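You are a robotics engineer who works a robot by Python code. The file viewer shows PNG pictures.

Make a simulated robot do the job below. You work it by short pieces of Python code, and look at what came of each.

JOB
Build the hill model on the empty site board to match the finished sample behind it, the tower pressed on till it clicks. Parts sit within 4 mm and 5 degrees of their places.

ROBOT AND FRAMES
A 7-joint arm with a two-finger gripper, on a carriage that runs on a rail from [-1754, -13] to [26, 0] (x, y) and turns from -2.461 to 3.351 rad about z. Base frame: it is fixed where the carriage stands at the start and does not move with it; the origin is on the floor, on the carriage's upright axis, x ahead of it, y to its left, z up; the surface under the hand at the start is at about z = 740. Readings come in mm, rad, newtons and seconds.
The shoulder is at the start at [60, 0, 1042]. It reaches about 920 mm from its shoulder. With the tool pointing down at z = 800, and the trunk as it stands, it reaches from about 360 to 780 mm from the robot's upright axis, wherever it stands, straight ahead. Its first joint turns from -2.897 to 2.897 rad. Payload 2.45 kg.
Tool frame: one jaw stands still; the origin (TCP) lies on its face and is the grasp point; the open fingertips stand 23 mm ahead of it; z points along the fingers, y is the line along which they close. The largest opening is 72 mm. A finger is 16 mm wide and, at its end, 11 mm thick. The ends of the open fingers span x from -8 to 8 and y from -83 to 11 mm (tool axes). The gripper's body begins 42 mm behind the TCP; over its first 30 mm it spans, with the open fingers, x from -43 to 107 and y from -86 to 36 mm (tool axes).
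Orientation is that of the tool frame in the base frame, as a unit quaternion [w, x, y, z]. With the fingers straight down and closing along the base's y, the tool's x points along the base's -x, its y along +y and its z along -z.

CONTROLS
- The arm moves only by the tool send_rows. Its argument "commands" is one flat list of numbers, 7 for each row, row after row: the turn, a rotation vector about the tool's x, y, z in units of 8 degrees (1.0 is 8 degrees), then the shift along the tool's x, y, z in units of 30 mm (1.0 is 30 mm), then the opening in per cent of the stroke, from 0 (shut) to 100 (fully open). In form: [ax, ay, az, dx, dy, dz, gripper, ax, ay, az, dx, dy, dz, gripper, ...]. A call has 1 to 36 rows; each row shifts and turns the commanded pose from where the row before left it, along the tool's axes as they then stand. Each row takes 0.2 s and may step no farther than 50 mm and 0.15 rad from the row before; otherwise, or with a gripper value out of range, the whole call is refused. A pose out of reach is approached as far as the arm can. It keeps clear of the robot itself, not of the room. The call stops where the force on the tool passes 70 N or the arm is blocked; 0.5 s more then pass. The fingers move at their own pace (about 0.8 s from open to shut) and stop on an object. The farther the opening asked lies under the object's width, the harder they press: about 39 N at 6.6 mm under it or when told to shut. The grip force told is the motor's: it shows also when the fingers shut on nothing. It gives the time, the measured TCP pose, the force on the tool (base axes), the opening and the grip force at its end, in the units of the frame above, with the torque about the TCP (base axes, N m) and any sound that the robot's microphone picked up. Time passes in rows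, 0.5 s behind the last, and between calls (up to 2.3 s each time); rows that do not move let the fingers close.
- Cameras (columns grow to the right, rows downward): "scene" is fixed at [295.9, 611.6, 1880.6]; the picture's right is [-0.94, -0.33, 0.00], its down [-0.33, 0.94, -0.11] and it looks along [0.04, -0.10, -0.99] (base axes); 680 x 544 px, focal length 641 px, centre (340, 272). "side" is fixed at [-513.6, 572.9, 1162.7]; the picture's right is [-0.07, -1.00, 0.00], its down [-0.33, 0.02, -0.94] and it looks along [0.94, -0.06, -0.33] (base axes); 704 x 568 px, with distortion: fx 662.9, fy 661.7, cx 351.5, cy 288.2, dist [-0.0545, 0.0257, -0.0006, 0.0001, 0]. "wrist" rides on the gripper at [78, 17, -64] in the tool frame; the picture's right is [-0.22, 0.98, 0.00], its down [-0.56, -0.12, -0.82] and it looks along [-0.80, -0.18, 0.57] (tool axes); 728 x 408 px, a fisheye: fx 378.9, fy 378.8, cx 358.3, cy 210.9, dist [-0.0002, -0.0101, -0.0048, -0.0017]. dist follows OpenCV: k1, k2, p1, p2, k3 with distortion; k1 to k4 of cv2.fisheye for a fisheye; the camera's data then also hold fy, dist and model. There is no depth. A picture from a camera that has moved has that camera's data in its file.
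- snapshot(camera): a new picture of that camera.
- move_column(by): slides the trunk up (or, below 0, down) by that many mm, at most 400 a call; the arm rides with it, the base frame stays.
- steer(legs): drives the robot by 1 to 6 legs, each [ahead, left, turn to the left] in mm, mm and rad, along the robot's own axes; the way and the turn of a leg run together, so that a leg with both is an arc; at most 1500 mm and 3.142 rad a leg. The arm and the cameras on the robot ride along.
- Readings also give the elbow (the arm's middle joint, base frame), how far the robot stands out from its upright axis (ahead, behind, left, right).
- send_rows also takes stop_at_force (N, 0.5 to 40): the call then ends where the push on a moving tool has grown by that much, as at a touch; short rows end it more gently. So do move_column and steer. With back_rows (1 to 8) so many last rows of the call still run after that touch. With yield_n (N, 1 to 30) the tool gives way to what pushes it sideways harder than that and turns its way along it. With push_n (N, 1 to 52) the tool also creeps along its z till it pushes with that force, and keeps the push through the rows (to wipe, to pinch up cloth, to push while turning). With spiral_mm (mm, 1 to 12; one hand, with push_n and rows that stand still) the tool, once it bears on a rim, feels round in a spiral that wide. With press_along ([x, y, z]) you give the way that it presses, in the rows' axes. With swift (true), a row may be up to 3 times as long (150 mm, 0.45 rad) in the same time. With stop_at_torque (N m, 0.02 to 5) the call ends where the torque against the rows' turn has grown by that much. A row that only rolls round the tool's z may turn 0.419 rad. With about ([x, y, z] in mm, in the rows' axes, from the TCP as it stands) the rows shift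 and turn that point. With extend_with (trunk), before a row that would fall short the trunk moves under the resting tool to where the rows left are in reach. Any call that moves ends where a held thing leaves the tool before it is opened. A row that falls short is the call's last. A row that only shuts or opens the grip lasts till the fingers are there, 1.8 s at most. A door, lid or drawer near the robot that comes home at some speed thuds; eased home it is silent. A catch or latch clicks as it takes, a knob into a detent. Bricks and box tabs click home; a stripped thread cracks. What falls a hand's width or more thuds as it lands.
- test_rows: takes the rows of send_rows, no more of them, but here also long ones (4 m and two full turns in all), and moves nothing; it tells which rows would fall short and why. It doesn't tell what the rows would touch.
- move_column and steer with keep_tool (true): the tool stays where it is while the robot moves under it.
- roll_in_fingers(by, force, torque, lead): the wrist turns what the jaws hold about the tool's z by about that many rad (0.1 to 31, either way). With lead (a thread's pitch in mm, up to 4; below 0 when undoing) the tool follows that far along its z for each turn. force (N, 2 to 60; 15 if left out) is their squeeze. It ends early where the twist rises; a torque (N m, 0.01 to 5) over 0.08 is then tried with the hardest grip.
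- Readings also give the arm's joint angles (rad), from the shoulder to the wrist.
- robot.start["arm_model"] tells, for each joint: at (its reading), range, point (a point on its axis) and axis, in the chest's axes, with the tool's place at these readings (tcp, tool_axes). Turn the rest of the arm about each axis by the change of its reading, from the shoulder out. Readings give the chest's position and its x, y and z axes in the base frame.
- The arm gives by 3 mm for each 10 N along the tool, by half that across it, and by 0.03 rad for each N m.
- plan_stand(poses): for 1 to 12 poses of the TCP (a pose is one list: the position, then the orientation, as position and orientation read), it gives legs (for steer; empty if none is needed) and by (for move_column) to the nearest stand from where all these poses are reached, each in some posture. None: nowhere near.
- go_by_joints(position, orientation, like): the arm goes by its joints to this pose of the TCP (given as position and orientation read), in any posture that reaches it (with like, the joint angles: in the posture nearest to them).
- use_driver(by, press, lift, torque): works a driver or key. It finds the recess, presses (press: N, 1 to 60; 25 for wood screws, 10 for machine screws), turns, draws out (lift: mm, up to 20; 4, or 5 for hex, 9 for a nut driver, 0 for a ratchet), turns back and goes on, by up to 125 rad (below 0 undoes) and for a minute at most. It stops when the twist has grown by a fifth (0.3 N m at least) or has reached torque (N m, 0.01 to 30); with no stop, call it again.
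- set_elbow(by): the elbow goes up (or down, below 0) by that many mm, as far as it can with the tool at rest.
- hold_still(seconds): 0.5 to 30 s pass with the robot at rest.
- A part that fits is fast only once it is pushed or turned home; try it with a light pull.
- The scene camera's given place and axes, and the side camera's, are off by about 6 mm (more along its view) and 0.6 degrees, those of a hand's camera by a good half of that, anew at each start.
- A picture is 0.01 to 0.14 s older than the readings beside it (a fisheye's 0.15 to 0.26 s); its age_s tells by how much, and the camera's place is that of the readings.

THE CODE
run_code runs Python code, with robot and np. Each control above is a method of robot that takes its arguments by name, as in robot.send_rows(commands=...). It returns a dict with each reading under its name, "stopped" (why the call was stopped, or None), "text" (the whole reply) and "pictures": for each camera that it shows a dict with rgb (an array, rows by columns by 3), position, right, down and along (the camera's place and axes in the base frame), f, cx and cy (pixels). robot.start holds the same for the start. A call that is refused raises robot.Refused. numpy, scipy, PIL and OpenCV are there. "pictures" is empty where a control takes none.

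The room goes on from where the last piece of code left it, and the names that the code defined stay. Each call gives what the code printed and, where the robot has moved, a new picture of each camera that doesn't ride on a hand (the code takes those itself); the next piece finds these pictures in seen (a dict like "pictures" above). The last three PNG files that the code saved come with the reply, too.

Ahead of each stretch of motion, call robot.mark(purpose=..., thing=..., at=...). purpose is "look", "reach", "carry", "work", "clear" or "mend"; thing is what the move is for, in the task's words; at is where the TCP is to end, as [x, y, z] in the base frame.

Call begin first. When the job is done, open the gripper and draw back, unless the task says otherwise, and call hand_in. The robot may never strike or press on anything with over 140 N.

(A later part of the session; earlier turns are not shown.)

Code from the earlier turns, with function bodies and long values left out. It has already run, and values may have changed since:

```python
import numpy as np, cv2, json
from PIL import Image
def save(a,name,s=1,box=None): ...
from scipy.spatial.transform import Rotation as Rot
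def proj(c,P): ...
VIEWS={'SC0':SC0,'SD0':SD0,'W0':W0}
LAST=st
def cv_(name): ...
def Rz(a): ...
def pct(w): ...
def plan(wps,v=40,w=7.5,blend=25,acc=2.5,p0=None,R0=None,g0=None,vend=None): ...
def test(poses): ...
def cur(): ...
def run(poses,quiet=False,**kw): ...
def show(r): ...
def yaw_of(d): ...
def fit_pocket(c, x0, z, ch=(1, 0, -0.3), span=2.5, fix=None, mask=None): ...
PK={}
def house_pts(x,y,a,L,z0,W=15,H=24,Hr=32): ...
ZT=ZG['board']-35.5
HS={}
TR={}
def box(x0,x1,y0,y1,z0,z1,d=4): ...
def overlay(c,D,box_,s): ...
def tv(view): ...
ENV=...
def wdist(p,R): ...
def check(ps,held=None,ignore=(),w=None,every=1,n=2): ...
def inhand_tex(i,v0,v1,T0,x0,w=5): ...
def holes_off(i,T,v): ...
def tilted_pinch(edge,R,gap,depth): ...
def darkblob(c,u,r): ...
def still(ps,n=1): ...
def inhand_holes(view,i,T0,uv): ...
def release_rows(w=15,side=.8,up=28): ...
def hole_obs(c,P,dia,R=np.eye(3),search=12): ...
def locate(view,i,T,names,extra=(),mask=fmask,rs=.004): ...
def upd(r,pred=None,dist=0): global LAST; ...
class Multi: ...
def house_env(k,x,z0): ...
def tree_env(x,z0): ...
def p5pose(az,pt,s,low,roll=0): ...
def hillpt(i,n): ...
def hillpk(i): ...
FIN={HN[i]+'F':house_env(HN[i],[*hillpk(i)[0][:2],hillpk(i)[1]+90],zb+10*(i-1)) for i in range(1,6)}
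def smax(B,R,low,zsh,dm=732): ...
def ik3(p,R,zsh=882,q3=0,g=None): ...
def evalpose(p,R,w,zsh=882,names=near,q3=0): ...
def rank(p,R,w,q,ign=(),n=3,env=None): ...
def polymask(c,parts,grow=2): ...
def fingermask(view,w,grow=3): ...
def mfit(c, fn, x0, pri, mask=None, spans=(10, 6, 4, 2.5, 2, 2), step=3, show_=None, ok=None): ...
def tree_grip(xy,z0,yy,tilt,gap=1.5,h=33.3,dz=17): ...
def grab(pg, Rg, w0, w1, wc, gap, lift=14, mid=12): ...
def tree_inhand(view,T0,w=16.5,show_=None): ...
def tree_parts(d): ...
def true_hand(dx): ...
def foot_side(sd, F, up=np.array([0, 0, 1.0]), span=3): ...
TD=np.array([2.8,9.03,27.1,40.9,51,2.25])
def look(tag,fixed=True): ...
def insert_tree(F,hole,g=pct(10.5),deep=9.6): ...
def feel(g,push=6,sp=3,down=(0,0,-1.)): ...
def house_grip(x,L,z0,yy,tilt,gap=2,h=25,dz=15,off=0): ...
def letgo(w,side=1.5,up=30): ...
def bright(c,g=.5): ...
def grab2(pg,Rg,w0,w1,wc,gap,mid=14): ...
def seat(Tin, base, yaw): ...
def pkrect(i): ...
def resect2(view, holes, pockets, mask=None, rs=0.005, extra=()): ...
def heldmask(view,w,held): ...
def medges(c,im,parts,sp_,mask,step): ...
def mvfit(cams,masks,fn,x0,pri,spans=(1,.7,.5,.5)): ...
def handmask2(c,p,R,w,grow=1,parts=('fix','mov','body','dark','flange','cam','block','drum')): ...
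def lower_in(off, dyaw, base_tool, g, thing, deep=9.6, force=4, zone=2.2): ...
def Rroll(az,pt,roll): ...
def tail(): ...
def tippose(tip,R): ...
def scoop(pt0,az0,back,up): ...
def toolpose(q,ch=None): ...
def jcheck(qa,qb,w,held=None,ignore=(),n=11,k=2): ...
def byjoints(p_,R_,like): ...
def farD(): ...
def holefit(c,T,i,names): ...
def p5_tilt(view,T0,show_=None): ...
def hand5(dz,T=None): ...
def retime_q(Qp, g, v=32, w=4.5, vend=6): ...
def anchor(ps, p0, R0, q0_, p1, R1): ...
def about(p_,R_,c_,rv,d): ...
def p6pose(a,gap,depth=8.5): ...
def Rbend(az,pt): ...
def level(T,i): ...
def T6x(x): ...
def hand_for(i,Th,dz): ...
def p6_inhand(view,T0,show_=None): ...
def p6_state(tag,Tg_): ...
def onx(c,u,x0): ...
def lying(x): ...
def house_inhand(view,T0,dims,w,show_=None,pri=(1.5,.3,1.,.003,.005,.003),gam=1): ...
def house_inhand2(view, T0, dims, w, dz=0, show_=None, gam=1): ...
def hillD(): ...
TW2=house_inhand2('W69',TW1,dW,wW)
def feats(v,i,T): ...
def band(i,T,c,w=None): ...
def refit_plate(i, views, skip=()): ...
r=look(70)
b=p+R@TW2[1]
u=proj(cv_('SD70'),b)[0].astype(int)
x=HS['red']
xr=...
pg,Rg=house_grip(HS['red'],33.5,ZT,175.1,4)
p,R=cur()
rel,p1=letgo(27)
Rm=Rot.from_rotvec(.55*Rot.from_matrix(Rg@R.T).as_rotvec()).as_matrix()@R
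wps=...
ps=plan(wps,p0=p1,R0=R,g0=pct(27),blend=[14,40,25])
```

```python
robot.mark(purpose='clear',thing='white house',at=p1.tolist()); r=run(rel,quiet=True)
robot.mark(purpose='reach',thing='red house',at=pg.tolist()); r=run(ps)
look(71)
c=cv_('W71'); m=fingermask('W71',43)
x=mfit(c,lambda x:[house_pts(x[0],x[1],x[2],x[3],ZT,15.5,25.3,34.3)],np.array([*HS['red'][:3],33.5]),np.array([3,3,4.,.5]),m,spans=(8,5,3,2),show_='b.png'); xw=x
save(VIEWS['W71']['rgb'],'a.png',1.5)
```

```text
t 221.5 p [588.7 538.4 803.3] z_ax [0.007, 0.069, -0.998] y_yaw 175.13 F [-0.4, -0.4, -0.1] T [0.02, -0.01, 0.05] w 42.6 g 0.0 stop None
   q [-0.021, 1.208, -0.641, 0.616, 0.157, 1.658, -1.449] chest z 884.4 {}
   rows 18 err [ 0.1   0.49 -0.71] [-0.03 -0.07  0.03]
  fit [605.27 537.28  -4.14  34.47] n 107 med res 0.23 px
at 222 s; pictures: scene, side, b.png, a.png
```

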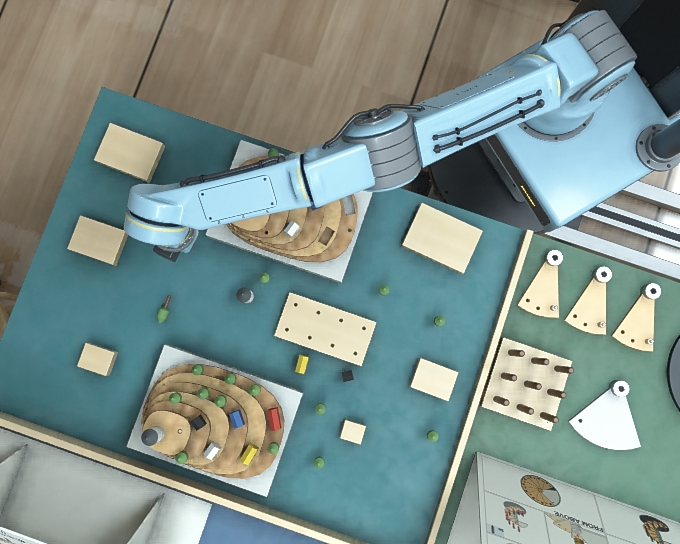

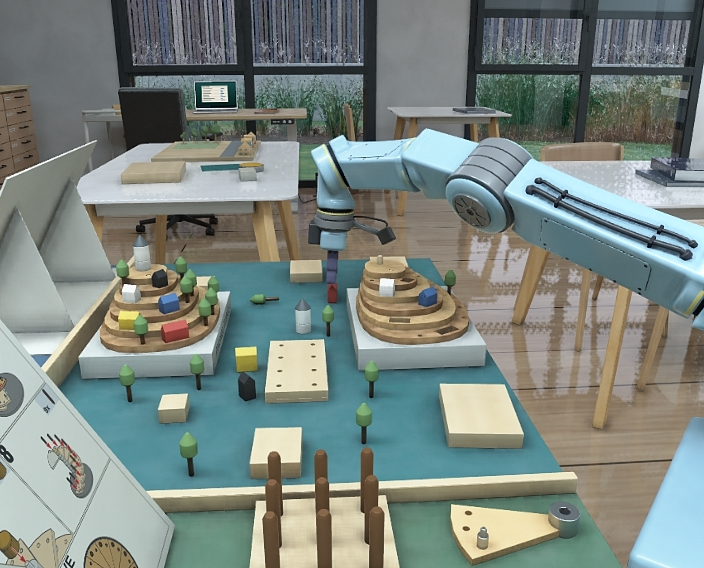

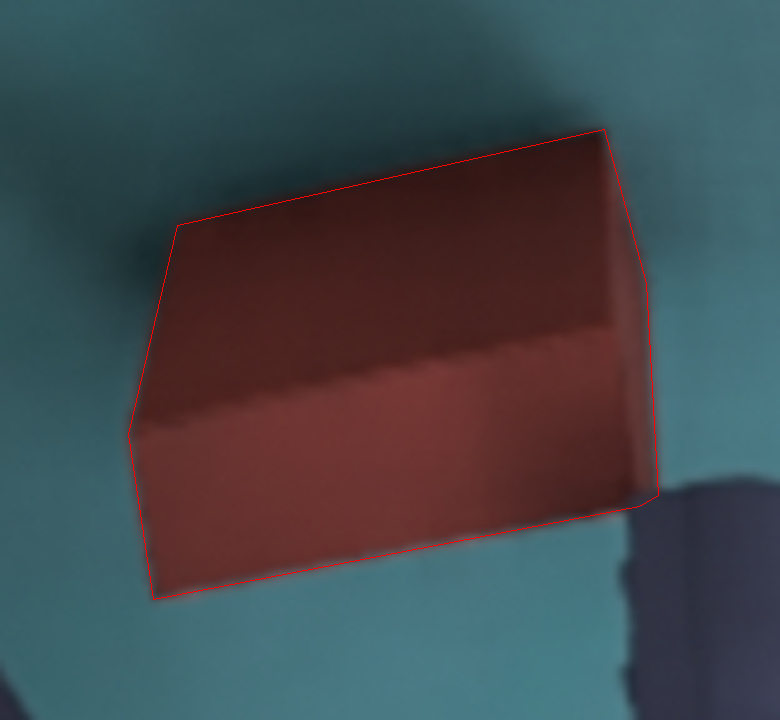

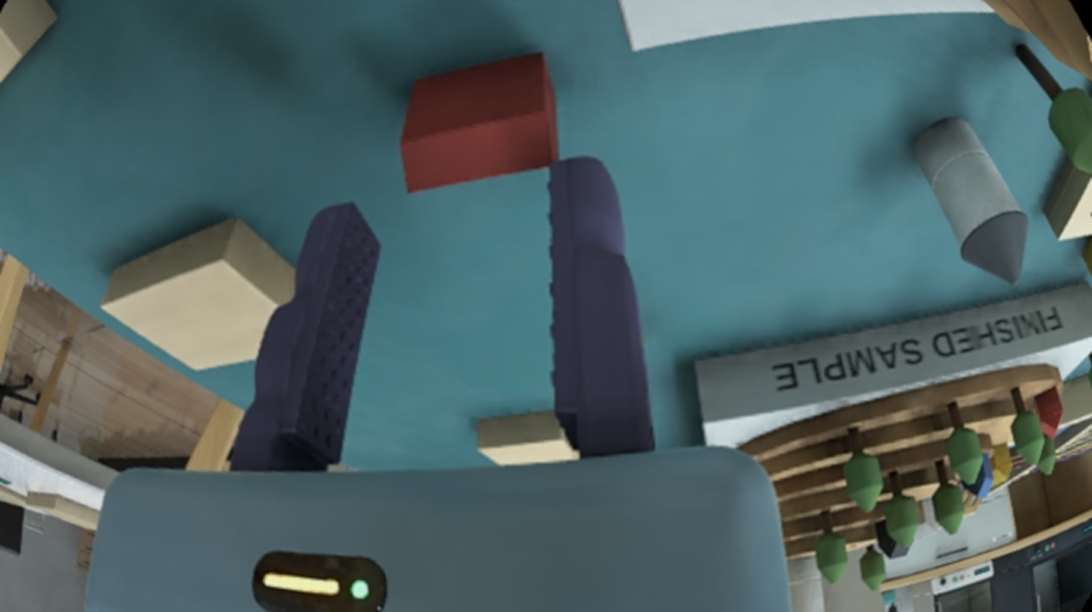

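```python
x=mfit(c,lambda x:[house_pts(x[0],x[1],x[2],x[3],ZT+x[4],15.5,25.3,34.3)],np.array([*xw[:3],33.5,0]),np.array([3,3,4.,.2,2]),m,spans=(4,3,2))
x2=mfit(c,lambda x:[house_pts(x[0],x[1],x[2],x[3],ZT+x[4],x[5],25.3,34.3)],np.array([*xw[:3],33.5,0,15.5]),np.array([3,3,4.,1,2,1]),m,spans=(4,3,2))
# other things in the same picture: tower and tree F
xt=mfit(c,lambda x:[P+[x[0],x[1],ZT+x[2]] for P in tree_parts(TD)],np.array([*TR['F'][:2],0]),np.array([3,3,2.]),m,spans=(6,4,2))
# heights of the two placed houses from the side camera
for nm,i,L in(('white',4,20.8),('blue',3,24.7)):
    c_,n_=hillpk(i); mvfit([cv_('SD71')],[None],lambda x:[house_pts(c_[0]+0,c_[1]+x[0],n_+90,L,c_[2]-10+x[1],15.5,25.3,34.3)[4:]],np.zeros(2),np.array([2,3.]))
u=proj(cv_('SD71'),hillpk(4)[0])[0].astype(int)
D={nm:house_pts(*hillpk(i)[0][:2],hillpk(i)[1]+90,L,hillpk(i)[0][2]-10,15.5,25.3,34.3) for nm,i,L in(('white',4,20.8),('blue',3,24.7))}
Image.fromarray(overlay(cv_('SD71'),D,np.array([u[0]-50,u[1]-50,u[0]+90,u[1]+50]),7)).save('a.png')
```

```text
fit [604.81 536.36  -4.28  34.01   1.19] n 107 med res 0.08 px
  fit [605.07 536.98  -4.29  34.22   0.52  15.91] n 107 med res 0.08 px
  fit [442.26 548.45   1.3 ] n 61 med res 0.19 px
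  mv [1.33 1.04] [(34, 0.27)]
  mv [0.39 1.25] [(36, 0.16)]
at 222 s; pictures: a.png
```

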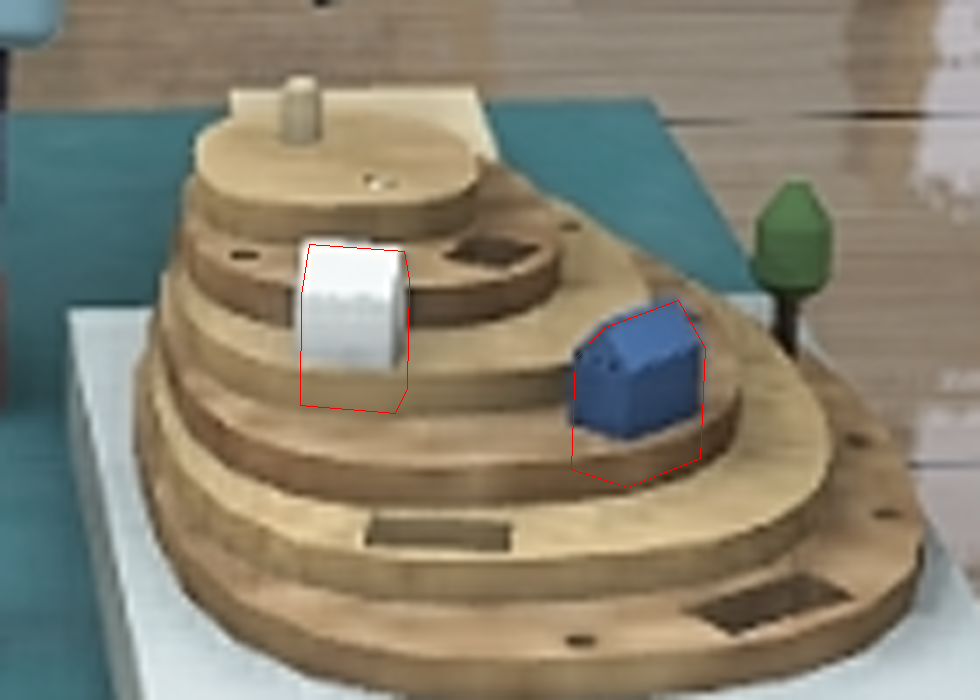

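```python
xR=np.array([605.0,536.8,-4.3]); pg,Rg=house_grip(xR,34.0,ZT+.6,175.7,4)
ps,pc=grab(pg,Rg,42.6,39,26,2)
robot.mark(purpose='reach',thing='red house',at=pc.tolist()); r=run(ps)
look(72,False); show(robot.hold_still(seconds=.5)) if False else None
p,R=cur(); 
T0=(Rg.T@Rz(xR[2]),(np.array([xR[0],xR[1],ZT+.6])-pc)@Rg); dR=np.array([r['width']+.9,15.7,25.3,34.3]); print(T0,dR)
save(VIEWS['W72']['rgb'],'a.png',1.5)
```

```text
t 224.0 p [588.7 536.8 779.6] z_ax [0.007, 0.069, -0.998] y_yaw 175.70 F [0.4, 0.3, 0.5] T [0.01, 0.02, 0.01] w 33.5 g 38.3 stop None
   q [-0.028, 1.218, -0.625, 0.67, 0.183, 1.581, -1.445] chest z 884.4 {}
   rows 8 err [-0.07 -0.17 -1.01] [-0.03 -0.09  0.  ]
(array([[-0.  , -1.  , -0.07],
       [-1.  ,  0.  ,  0.  ],
       [ 0.  ,  0.07, -1.  ]]), array([  1.74, -16.2 ,  39.94])) [34.4 15.7 25.3 34.3]
at 225 s; pictures: scene, side, a.png
```

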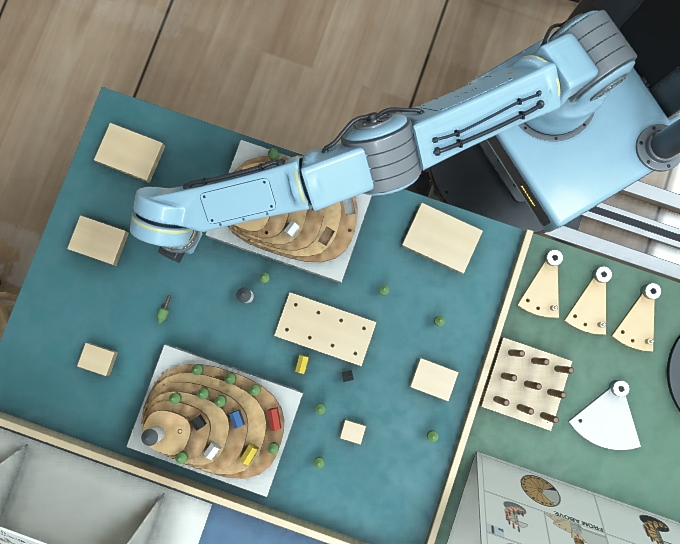

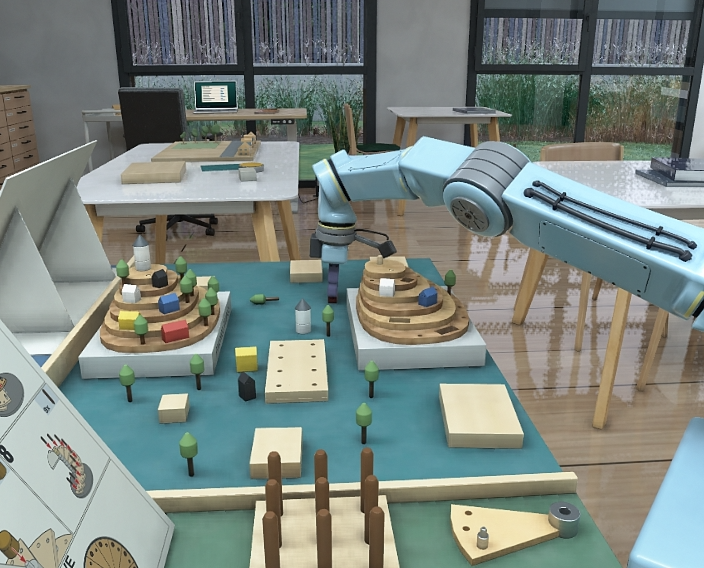

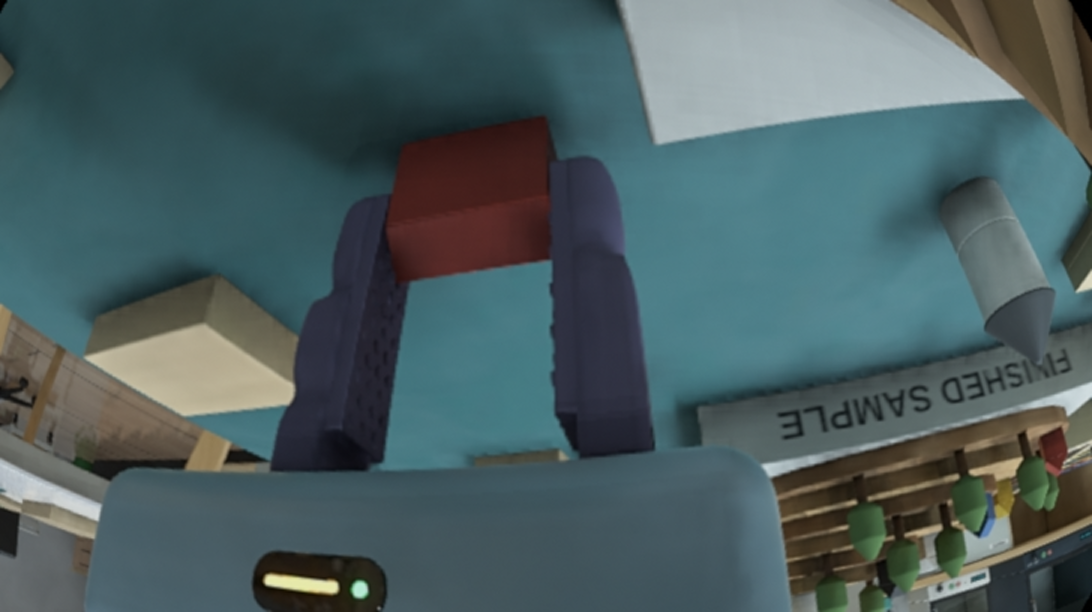

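```python
print({i:PK[i].round(2) for i in PK})
ctv=tv('W72'); fm=polymask(ctv,[box(-8,8,1,14,-42,23,8),box(-8,8,-33.5-13,-33.5,-42,23,8)],4)
TT=lambda x:(T0[0]@Rz(x[3]),T0[1]+T0[0]@x[:3])
x=mfit(ctv,lambda x:[house_pts(0,0,0,x[4],0,15.7,25.3,34.3)@TT(x)[0].T+TT(x)[1]],np.array([0,0,0,0,34.3]),np.array([1,2,1,1,.3]),fm,spans=(5,3,2,2),show_='b.png'); TRd=TT(x); print(TRd[1])
heldR=house_pts(0,0,0,34.4,0,15.7,25.3,34.3)@TRd[0].T+TRd[1]
c_,n_=hillpk(1); ph,Rh=seat(TRd,c_+[0,0,5],n_+90-180); print(ph,yaw_of(Rh[:,1]))
p,R=cur(); g=pct(26)
Ri=lambda f:Rot.from_rotvec(f*Rot.from_matrix(Rh@R.T).as_rotvec()).as_matrix()@R
wps=[(p+[0,3,40],R,g,22),(np.array([545,535,880.]),Ri(.1),g,40),(np.array([440,490,905.]),Ri(.5),g,42),(ph+[3,6,45],Rh,g,36),(ph,Rh,g,16)]
ps=plan(wps,blend=[20,45,45,22]); ENV.pop('red',None)
check(ps,held=heldR,w=33.5,n=3); print(test(ps))
```

```text
{1: array([ 77.39, 351.36,  16.39,  34.22,  24.62]), 2: array([668.2, 442.5,  16.4,  29.2, -12.6]), 3: array([686.88, 552.87,  16.44,  25.13,  39.84]), 4: array([ 55.2, 636.5,  16.4,  21.3, -18.9]), 5: array([646.42, 759.74,  16.41,  18.01,  57.21])}
  fit [ 0.34  0.51  0.61  0.12 34.28] n 78 med res 0.08 px
[  1.19 -16.54  39.36]
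[339.95 395.97 829.88] 121.5680394416978
0 [589. 538. 793.] d 717 [-0.03  1.21 -0.63  0.65  0.16  1.62 -1.45  0.  ] [(13.7, 'held', 'table'), (16.5, 'cam', 'h6'), (16.8, 'fix', 'site')]
1 [587. 539. 814.] d 720 [-0.02  1.19 -0.64  0.61  0.14  1.68 -1.46  0.  ] [(18.9, 'held', 'site'), (23.5, 'fix', 'site'), (31.8, 'cam', 'h6')]
2 [577. 539. 836.] d 716 [-0.05  1.14 -0.65  0.66  0.13  1.69 -1.45  0.  ] [(27.5, 'held', 'site'), (40.8, 'fix', 'site'), (41.7, 'cam', 'pinL')]
3 [555. 535. 864.] d 704 [-0.11  1.05 -0.67  0.8   0.13  1.66 -1.4   0.  ] []
4 [525. 526. 884.] d 682 [-0.2   0.95 -0.71  0.98  0.15  1.59 -1.31  0.  ] [(35.6, 'held', 'h6'), (37.6, 'held', 'h5'), (42.0, 'held', 'h4')]
5 [491. 512. 893.] d 650 [-0.31  0.86 -0.76  1.19  0.19  1.49 -1.19  0.  ] [(19.8, 'held', 'h6'), (26.8, 'held', 'pinL'), (28.7, 'held', 'h5')]
6 [456. 496. 900.] d 618 [-0.42  0.78 -0.83  1.36  0.22  1.41 -1.06  0.  ] [(24.7, 'held', 'h6'), (29.1, 'held', 'pinL'), (30.1, 'mov', 'pinL')]
7 [427. 477. 899.] d 587 [-0.52  0.72 -0.89  1.51  0.25  1.33 -0.94  0.  ] [(19.3, 'held', 'whiteF'), (24.5, 'held', 'h6'), (32.3, 'held', 'pinS')]
8 [402. 455. 893.] d 554 [-0.61  0.68 -0.96  1.66  0.29  1.25 -0.83  0.  ] [(18.9, 'held', 'whiteF'), (28.3, 'held', 'h5'), (32.3, 'mov', 'whiteF')]
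9 [376. 432. 885.] d 520 [-0.7   0.64 -1.02  1.8   0.33  1.18 -0.72  0.  ] [(16.5, 'held', 'blueF'), (27.6, 'held', 'whiteF'), (31.3, 'held', 'h4')]
10 [354. 412. 877.] d 489 [-0.79  0.62 -1.09  1.91  0.37  1.11 -0.62  0.  ] [(25.7, 'held', 'blueF'), (35.3, 'held', 'h3'), (35.5, 'mov', 'blueF')]
11 [345. 403. 867.] d 474 [-0.81  0.62 -1.1   1.97  0.41  1.07 -0.6   0.  ] [(29.6, 'held', 'blueF'), (32.5, 'held', 'h2'), (35.4, 'held', 'h3')]
12 [342. 399. 855.] d 465 [-0.81  0.63 -1.09  2.    0.45  1.03 -0.6   0.  ] [(20.2, 'held', 'h2'), (29.7, 'held', 'h1'), (33.7, 'held', 'blueF')]
13 [341. 397. 839.] d 458 [-0.8   0.64 -1.07  2.02  0.49  0.99 -0.62  0.  ] [(7.7, 'held', 'h2'), (14.4, 'held', 'h1'), (22.2, 'fix', 'h2')]
14 [340. 396. 830.] d 454 [-0.79  0.66 -1.05  2.04  0.52  0.96 -0.63  0.  ] [(5.0, 'held', 'h1'), (7.2, 'held', 'h2'), (13.8, 'fix', 'h2')]
every row is in reach
at 225 s; pictures: scene, side, b.png
```

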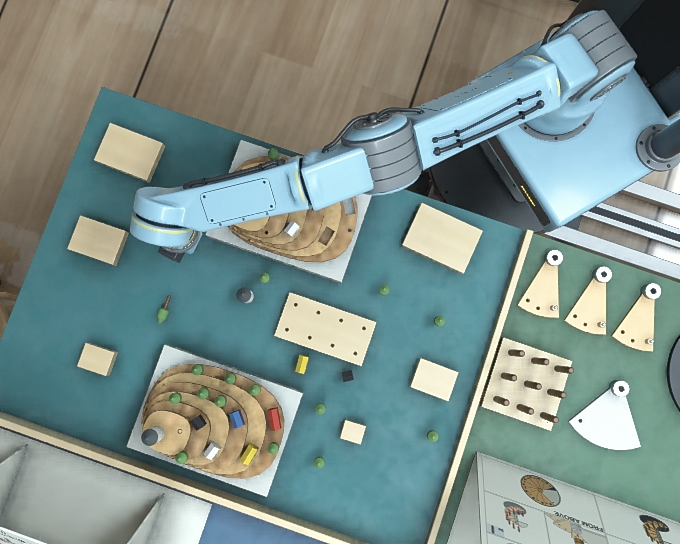

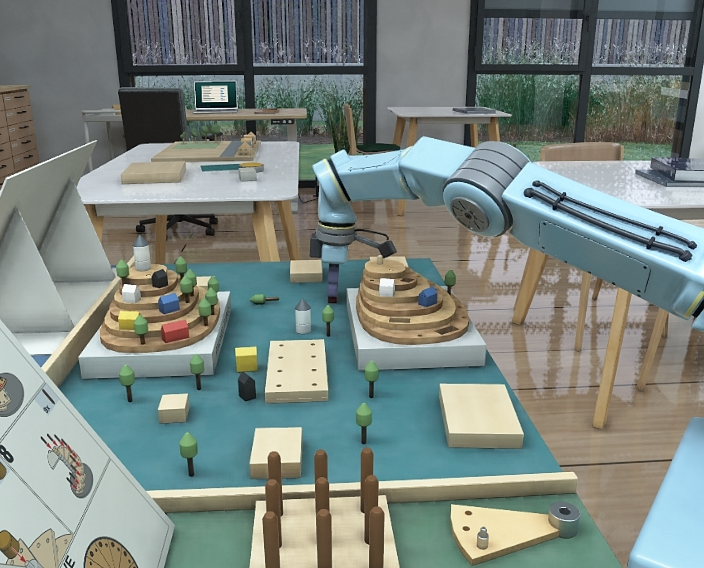

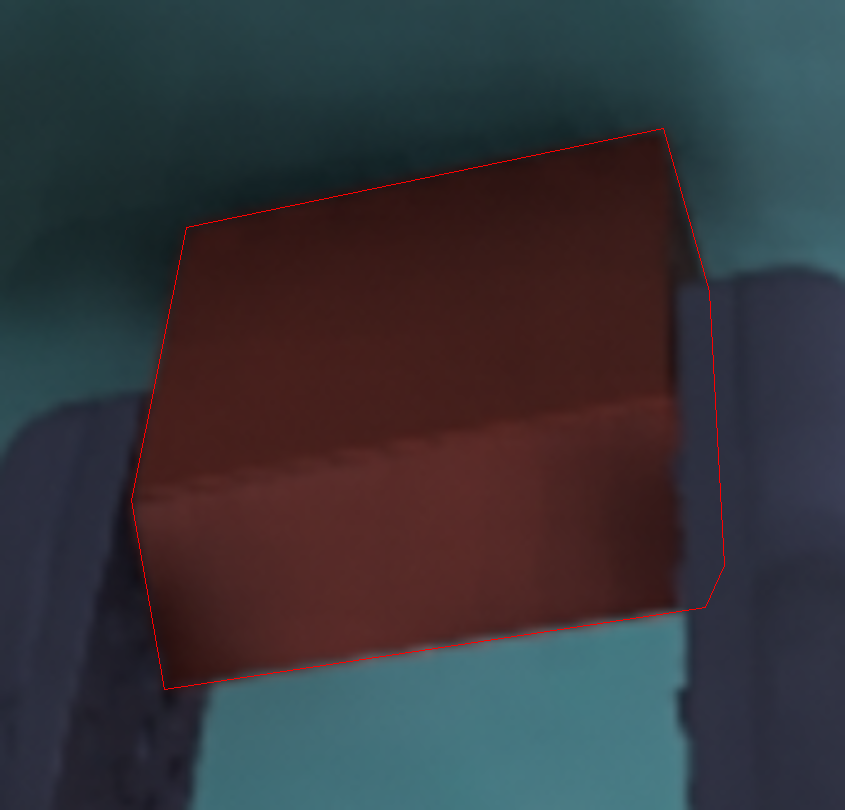

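```python
wps=[(p+[0,3,40],R,g,22),(np.array([545,535,885.]),Ri(.1),g,40),(np.array([435,490,912.]),Ri(.5),g,42),(ph+[0,4,52],Rh,g,36),(ph,Rh,g,14)]
ps=plan(wps,blend=[20,45,45,22])
robot.mark(purpose='carry',thing='red house',at=(ph-[0,0,15]).tolist()); r=run(ps)
look(73)
m=heldmask('W73',33.5,heldR)
save(bright(VIEWS['W73'],.7)['rgb'],'a.png',1.6)
Image.fromarray(overlay(bright(cv_('W73'),.7),hillD(),np.array([0,0,728,408]),2)).save('b.png')
```

```text
t 228.3 p [341.1 395.7 829.8] z_ax [0.062, 0.036, -0.997] y_yaw 121.46 F [-0.2, -0.3, -0.8] T [-0.02, -0.03, -0.01] w 32.6 g 37.8 stop None
   q [-0.81, 0.693, -1.105, 2.037, 0.562, 1.004, -0.689] chest z 884.0 {}
   rows 16 err [ 1.15 -0.27 -0.08] [-0.01 -0.17 -0.11]
at 229 s; pictures: scene, side, a.png, b.png
```

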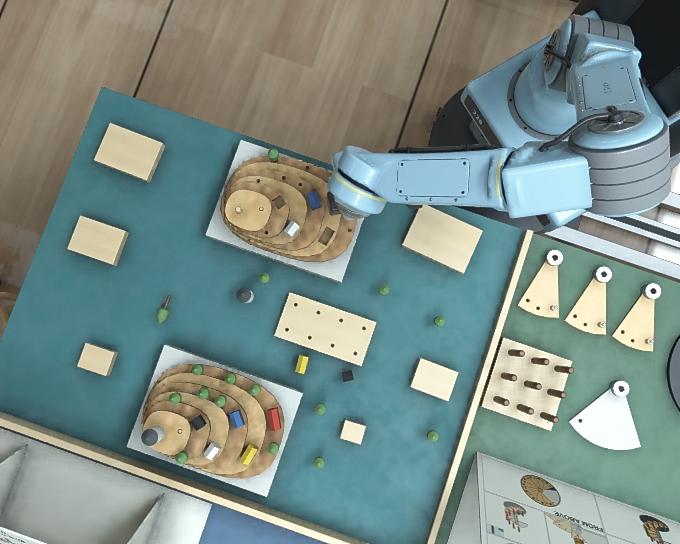

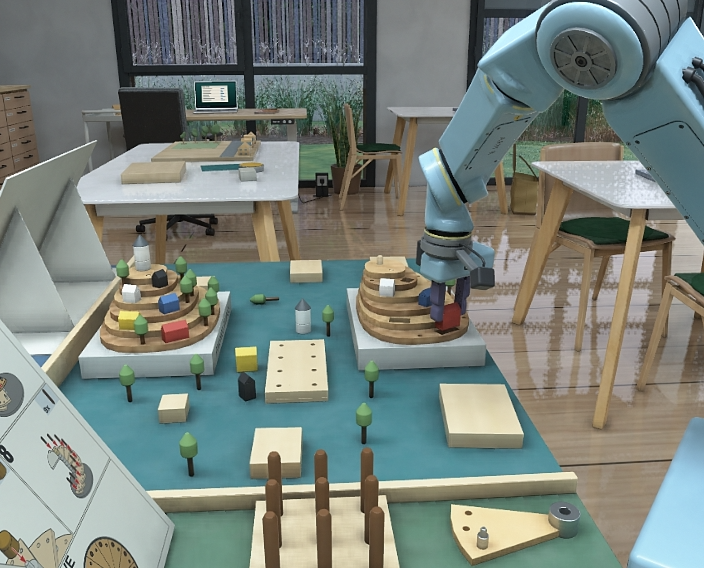

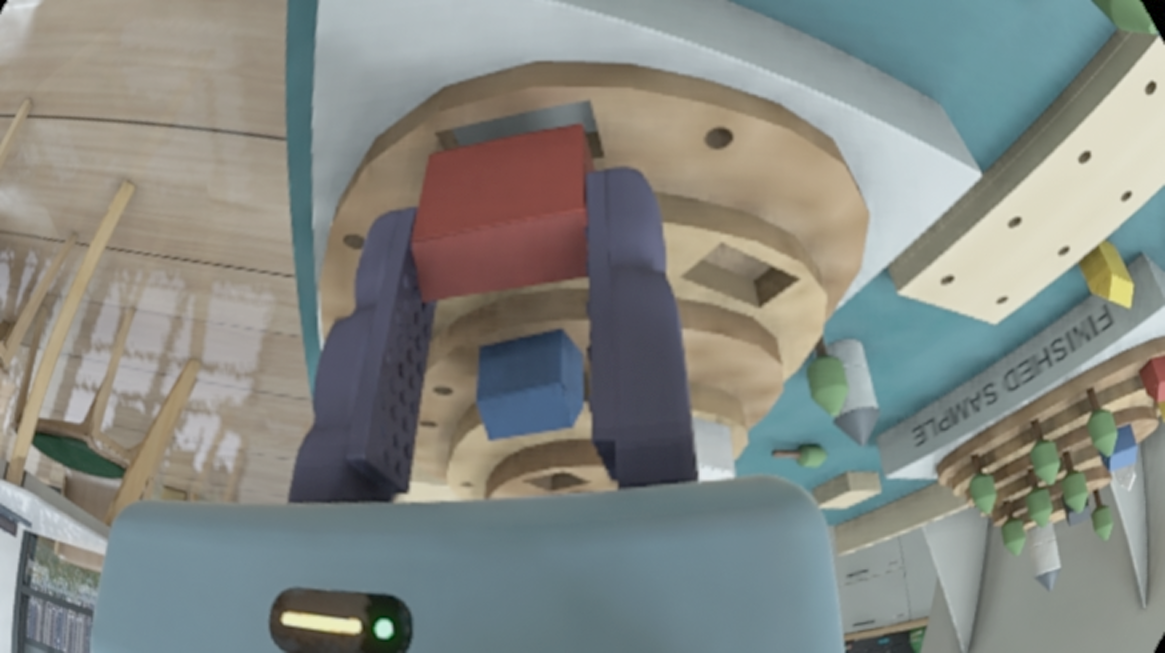

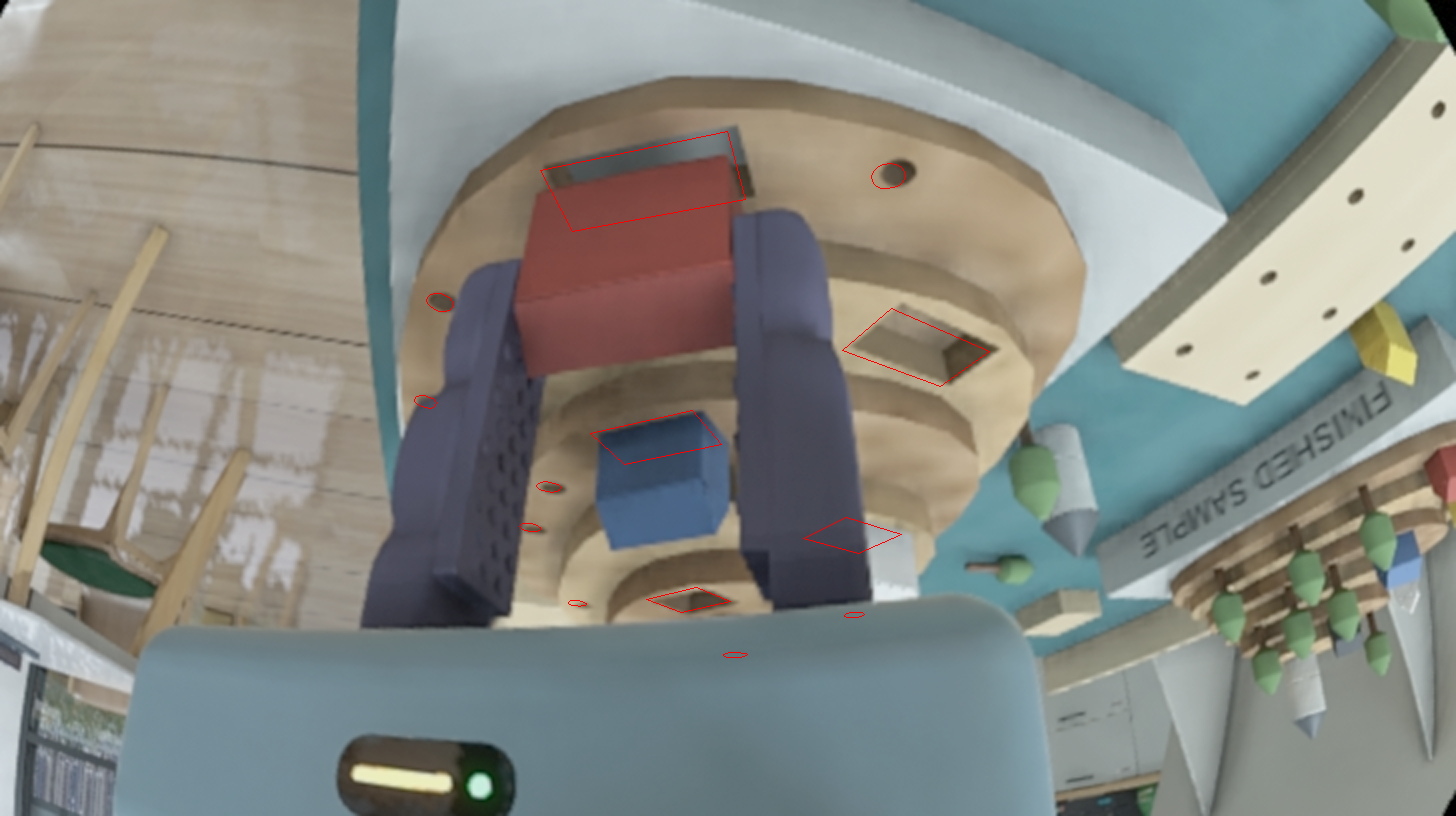

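```python
dx,c2=resect2('W73',[(1,'t3'),(1,'t4'),(3,'t1')],[1,2],m)
ctv=tv('W73')
x=mfit(ctv,lambda x:[house_pts(0,0,0,x[4],0,15.7,25.3,34.3)@TT(x)[0].T+TT(x)[1]],np.array([.3,.5,.6,0,34.3]),np.array([1,2,.5,1,.3]),fm,spans=(4,3,2,2)); TRd2=TT(x); print(TRd2[1],TRd[1])
pt,Rt=true_hand(dx); b=pt+Rt@TRd2[1]; off=b-hillpk(1)[0]; dy=(hillpk(1)[1]+90-180)-yaw_of((Rt@TRd2[0])[:,0]); print('off',off,'dyaw',dy, 'up',(Rt@TRd2[0])[:,2])
# pocket directly in this picture
x0,z0=pkrect(1); print(x0, fit_pocket(c2,x0,z0,ch=(1,0,-1),span=2,fix=True,mask=lambda u:m[int(u[1]),int(u[0])]))
xs=mvfit([cv_('SD73')],[None],lambda x:[house_pts(b[0],b[1]+x[0],hillpk(1)[1]+90,34.3,b[2]+x[1],15.7,25.3,34.3)],np.zeros(2),np.array([2,3.]))
D=hillD(); D['b']=house_pts(b[0],b[1],hillpk(1)[1]+90-dy,34.3,b[2],15.7,25.3,34.3)
Image.fromarray(overlay(bright(c2,.7),D,np.array([180,20,520,220]),4)).save('b.png')
```

```text
hand off [ 2.48 -0.92 -0.98] [ 0.27  0.16 -0.11] holes [0.2, -0.1, 0.2, -1.0, -0.2, -0.1] rims 37 med 0.34
  fit [ 0.36  0.58  0.65  0.19 34.32] n 78 med res 0.11 px
[  1.12 -16.56  39.33] [  1.19 -16.54  39.36]
off [ 2.76 -0.82  3.96] dyaw 0.06842344054560101 up [ 0. -0.  1.]
[349.94 382.7   16.39  34.22  31.69] [349.68 382.79  16.39  34.24  31.92]
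  mv [-0.28  1.09] [(72, 0.19)]
at 229 s; pictures: b.png
```

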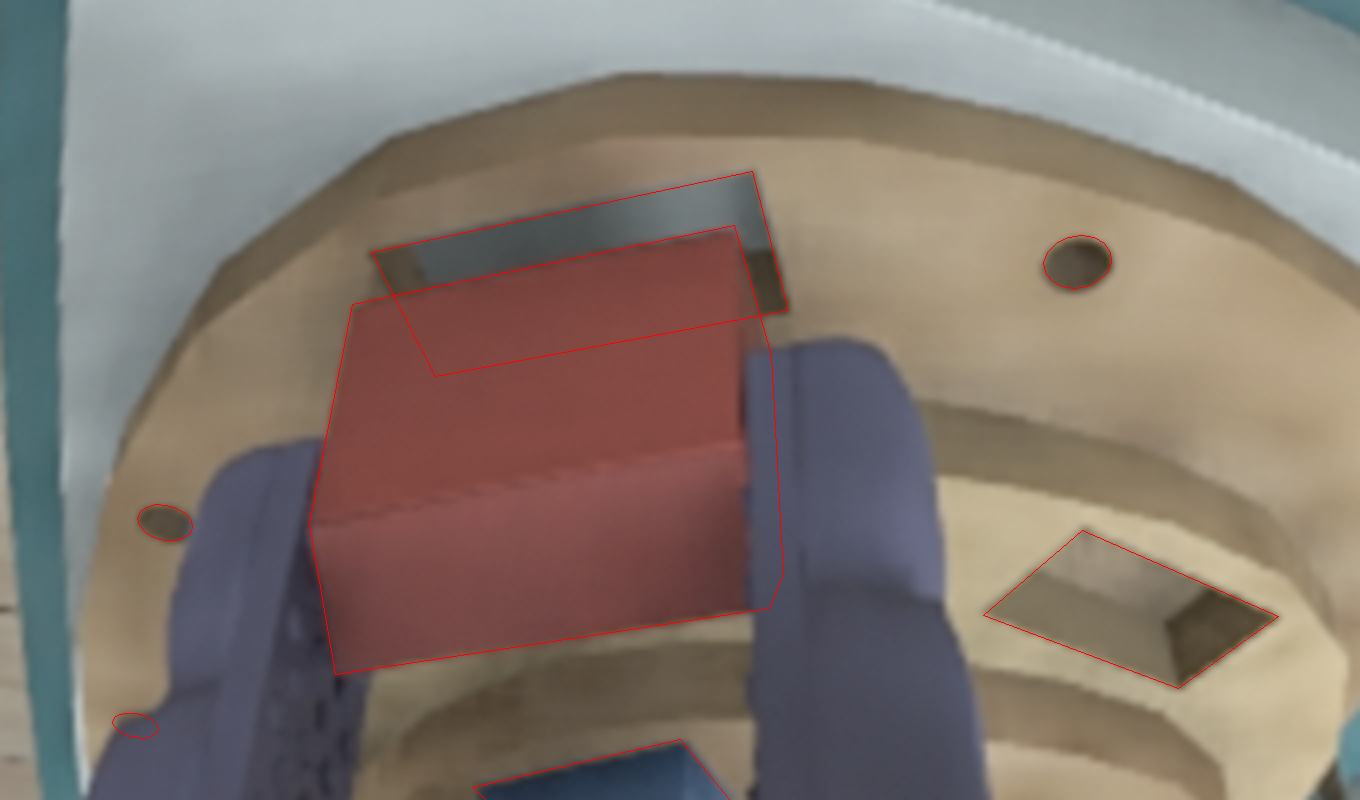

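```python
r=lower_in([2.8,-.9,4.3],.1,TRd2[1],pct(26),'red house')
r=look(74); show(r)
dx,c2=resect2('W74',[(1,'t3'),(1,'t4'),(3,'t1')],[2],m)
pt,Rt=true_hand(dx); b=pt+Rt@TRd2[1]; off=b-hillpk(1)[0]; print('off',off)
D=hillD(); D['b']=house_pts(b[0],b[1],hillpk(1)[1]+90-dy,34.3,b[2],15.7,25.3,34.3)
Image.fromarray(overlay(bright(c2,.7),D,np.array([180,20,520,240]),4)).save('b.png')
```

```text
t 230.5 p [336.5 397.3 824.6] z_ax [0.061, 0.034, -0.998] y_yaw 121.46 F [0.3, -0.4, -0.4] T [0.06, 0.02, 0.01] w 32.6 g 38.3 stop stopped in row 6: the force on the tool changed by as much as was asked; the commanded pose now lies on the row's line, as far along as the tool got
   q [-0.819, 0.707, -1.107, 2.046, 0.588, 0.997, -0.702] chest z 884.5 {'stopped in row 6': "the force on the tool changed by as much as was asked; the commanded pose now lies on the row's line, as far along as the tool got"}
   rows 9 err [-0.95  0.52  8.64] [-0.15 -0.04 -0.18]
   short by 8.641365674024655
t 231.0 p [336.5 397.2 824.7] z_ax [0.064, 0.037, -0.997] y_yaw 121.46 F [0.1, 1.0, -0.5] T [0.0, -0.01, 0.01] w 32.6 g 38.1 stop None
   q [-0.819, 0.707, -1.108, 2.046, 0.588, 0.998, -0.702] chest z 884.5 {'mean force': [0.2, 0.31, -0.08]}
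  hand off [ 2.49 -1.28 -0.38] [ 0.19  0.05 -0.01] holes [0.1, -0.0, -0.1, -0.4, 0.0, -0.1] rims 23 med 0.23
off [-0.9   0.08 -0.63]
at 231 s; pictures: scene, side, b.png
```

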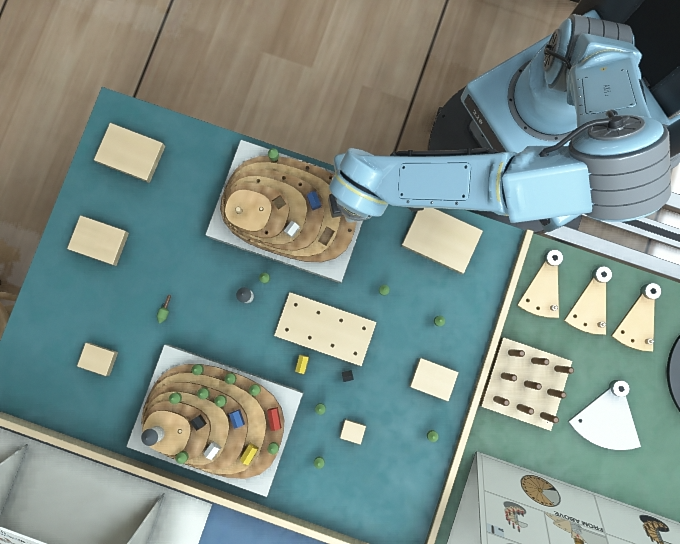

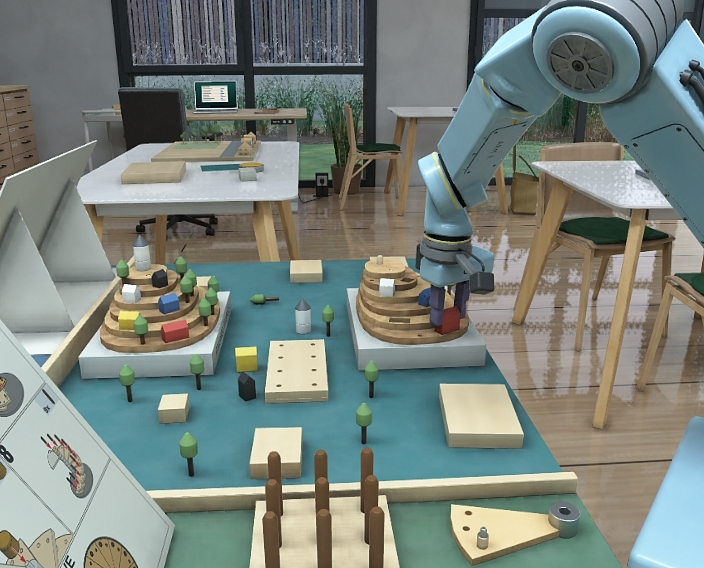

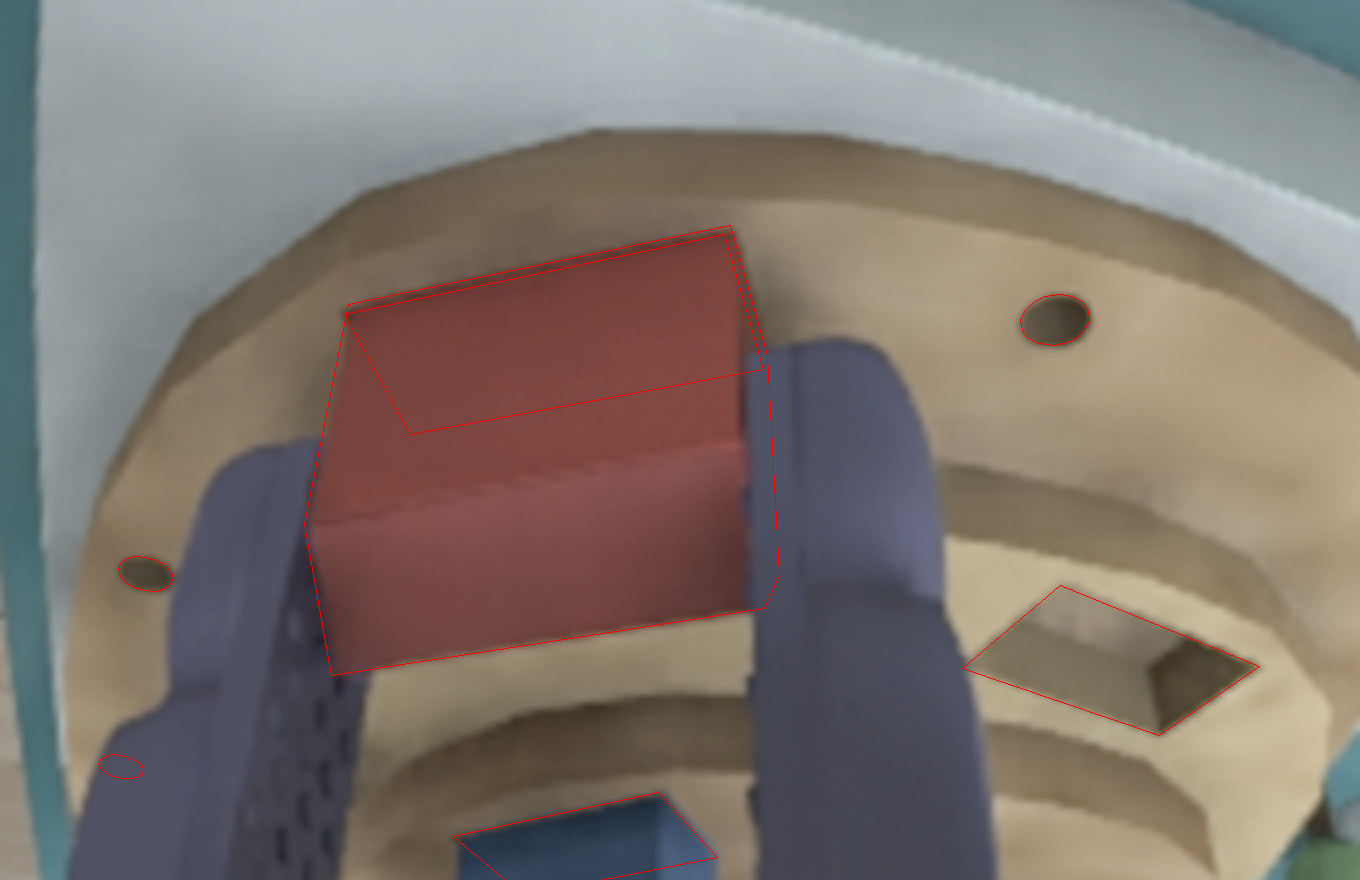

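```python
p,R=cur(); g=pct(26); p0=p+[.6,0,0]
robot.mark(purpose='carry',thing='red house',at=(p0-[0,0,8.6]).tolist())
r=run([(p0+[0,0,z],R,g) for z in (-.2,-1.2,-2.6,-4.5,-6.6,-8.6)],stop_at_force=8)
r=look(75); show(r)
dx,c2=resect2('W75',[(1,'t3'),(1,'t4'),(3,'t1')],[2],m)
pt,Rt=true_hand(dx); b=pt+Rt@TRd2[1]; off=b-hillpk(1)[0]; print('off',off)
D=hillD(); D['b']=house_pts(b[0],b[1],hillpk(1)[1]+90-dy,34.3,b[2],15.7,25.3,34.3)
Image.fromarray(overlay(bright(c2,.7),D,np.array([180,20,520,240]),4)).save('b.png')
```

```text
t 232.7 p [338.2 397.1 823.9] z_ax [0.064, 0.037, -0.997] y_yaw 121.46 F [-0.3, 0.0, 0.1] T [0.02, 0.02, 0.0] w 32.6 g 38.2 stop stopped in row 6: the force on the tool changed by as much as was asked; the commanded pose now lies on the row's line, as far along as the tool got
   q [-0.813, 0.707, -1.103, 2.044, 0.59, 0.995, -0.702] chest z 884.5 {'stopped in row 6': "the force on the tool changed by as much as was asked; the commanded pose now lies on the row's line, as far along as the tool got"}
   rows 6 err [ 1.1 -0.2  7.9] [ 0.17 -0.19  0.  ]
t 233.2 p [337.7 397.  824.1] z_ax [0.064, 0.037, -0.997] y_yaw 121.57 F [2.4, 0.9, 0.6] T [0.04, -0.05, 0.04] w 32.6 g 37.9 stop None
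   q [-0.817, 0.707, -1.105, 2.047, 0.59, 0.991, -0.702] chest z 884.6 {'mean force': [0.63, 0.81, 0.51]}
  hand off [ 1.79 -1.43 -0.15] [ 0.25  0.07 -0.07] holes [0.1, -0.0, -0.1, -0.4, 0.0, -0.1] rims 23 med 0.21
off [ 0.21 -0.12 -1.12]
at 233 s; pictures: scene, side, b.png
```

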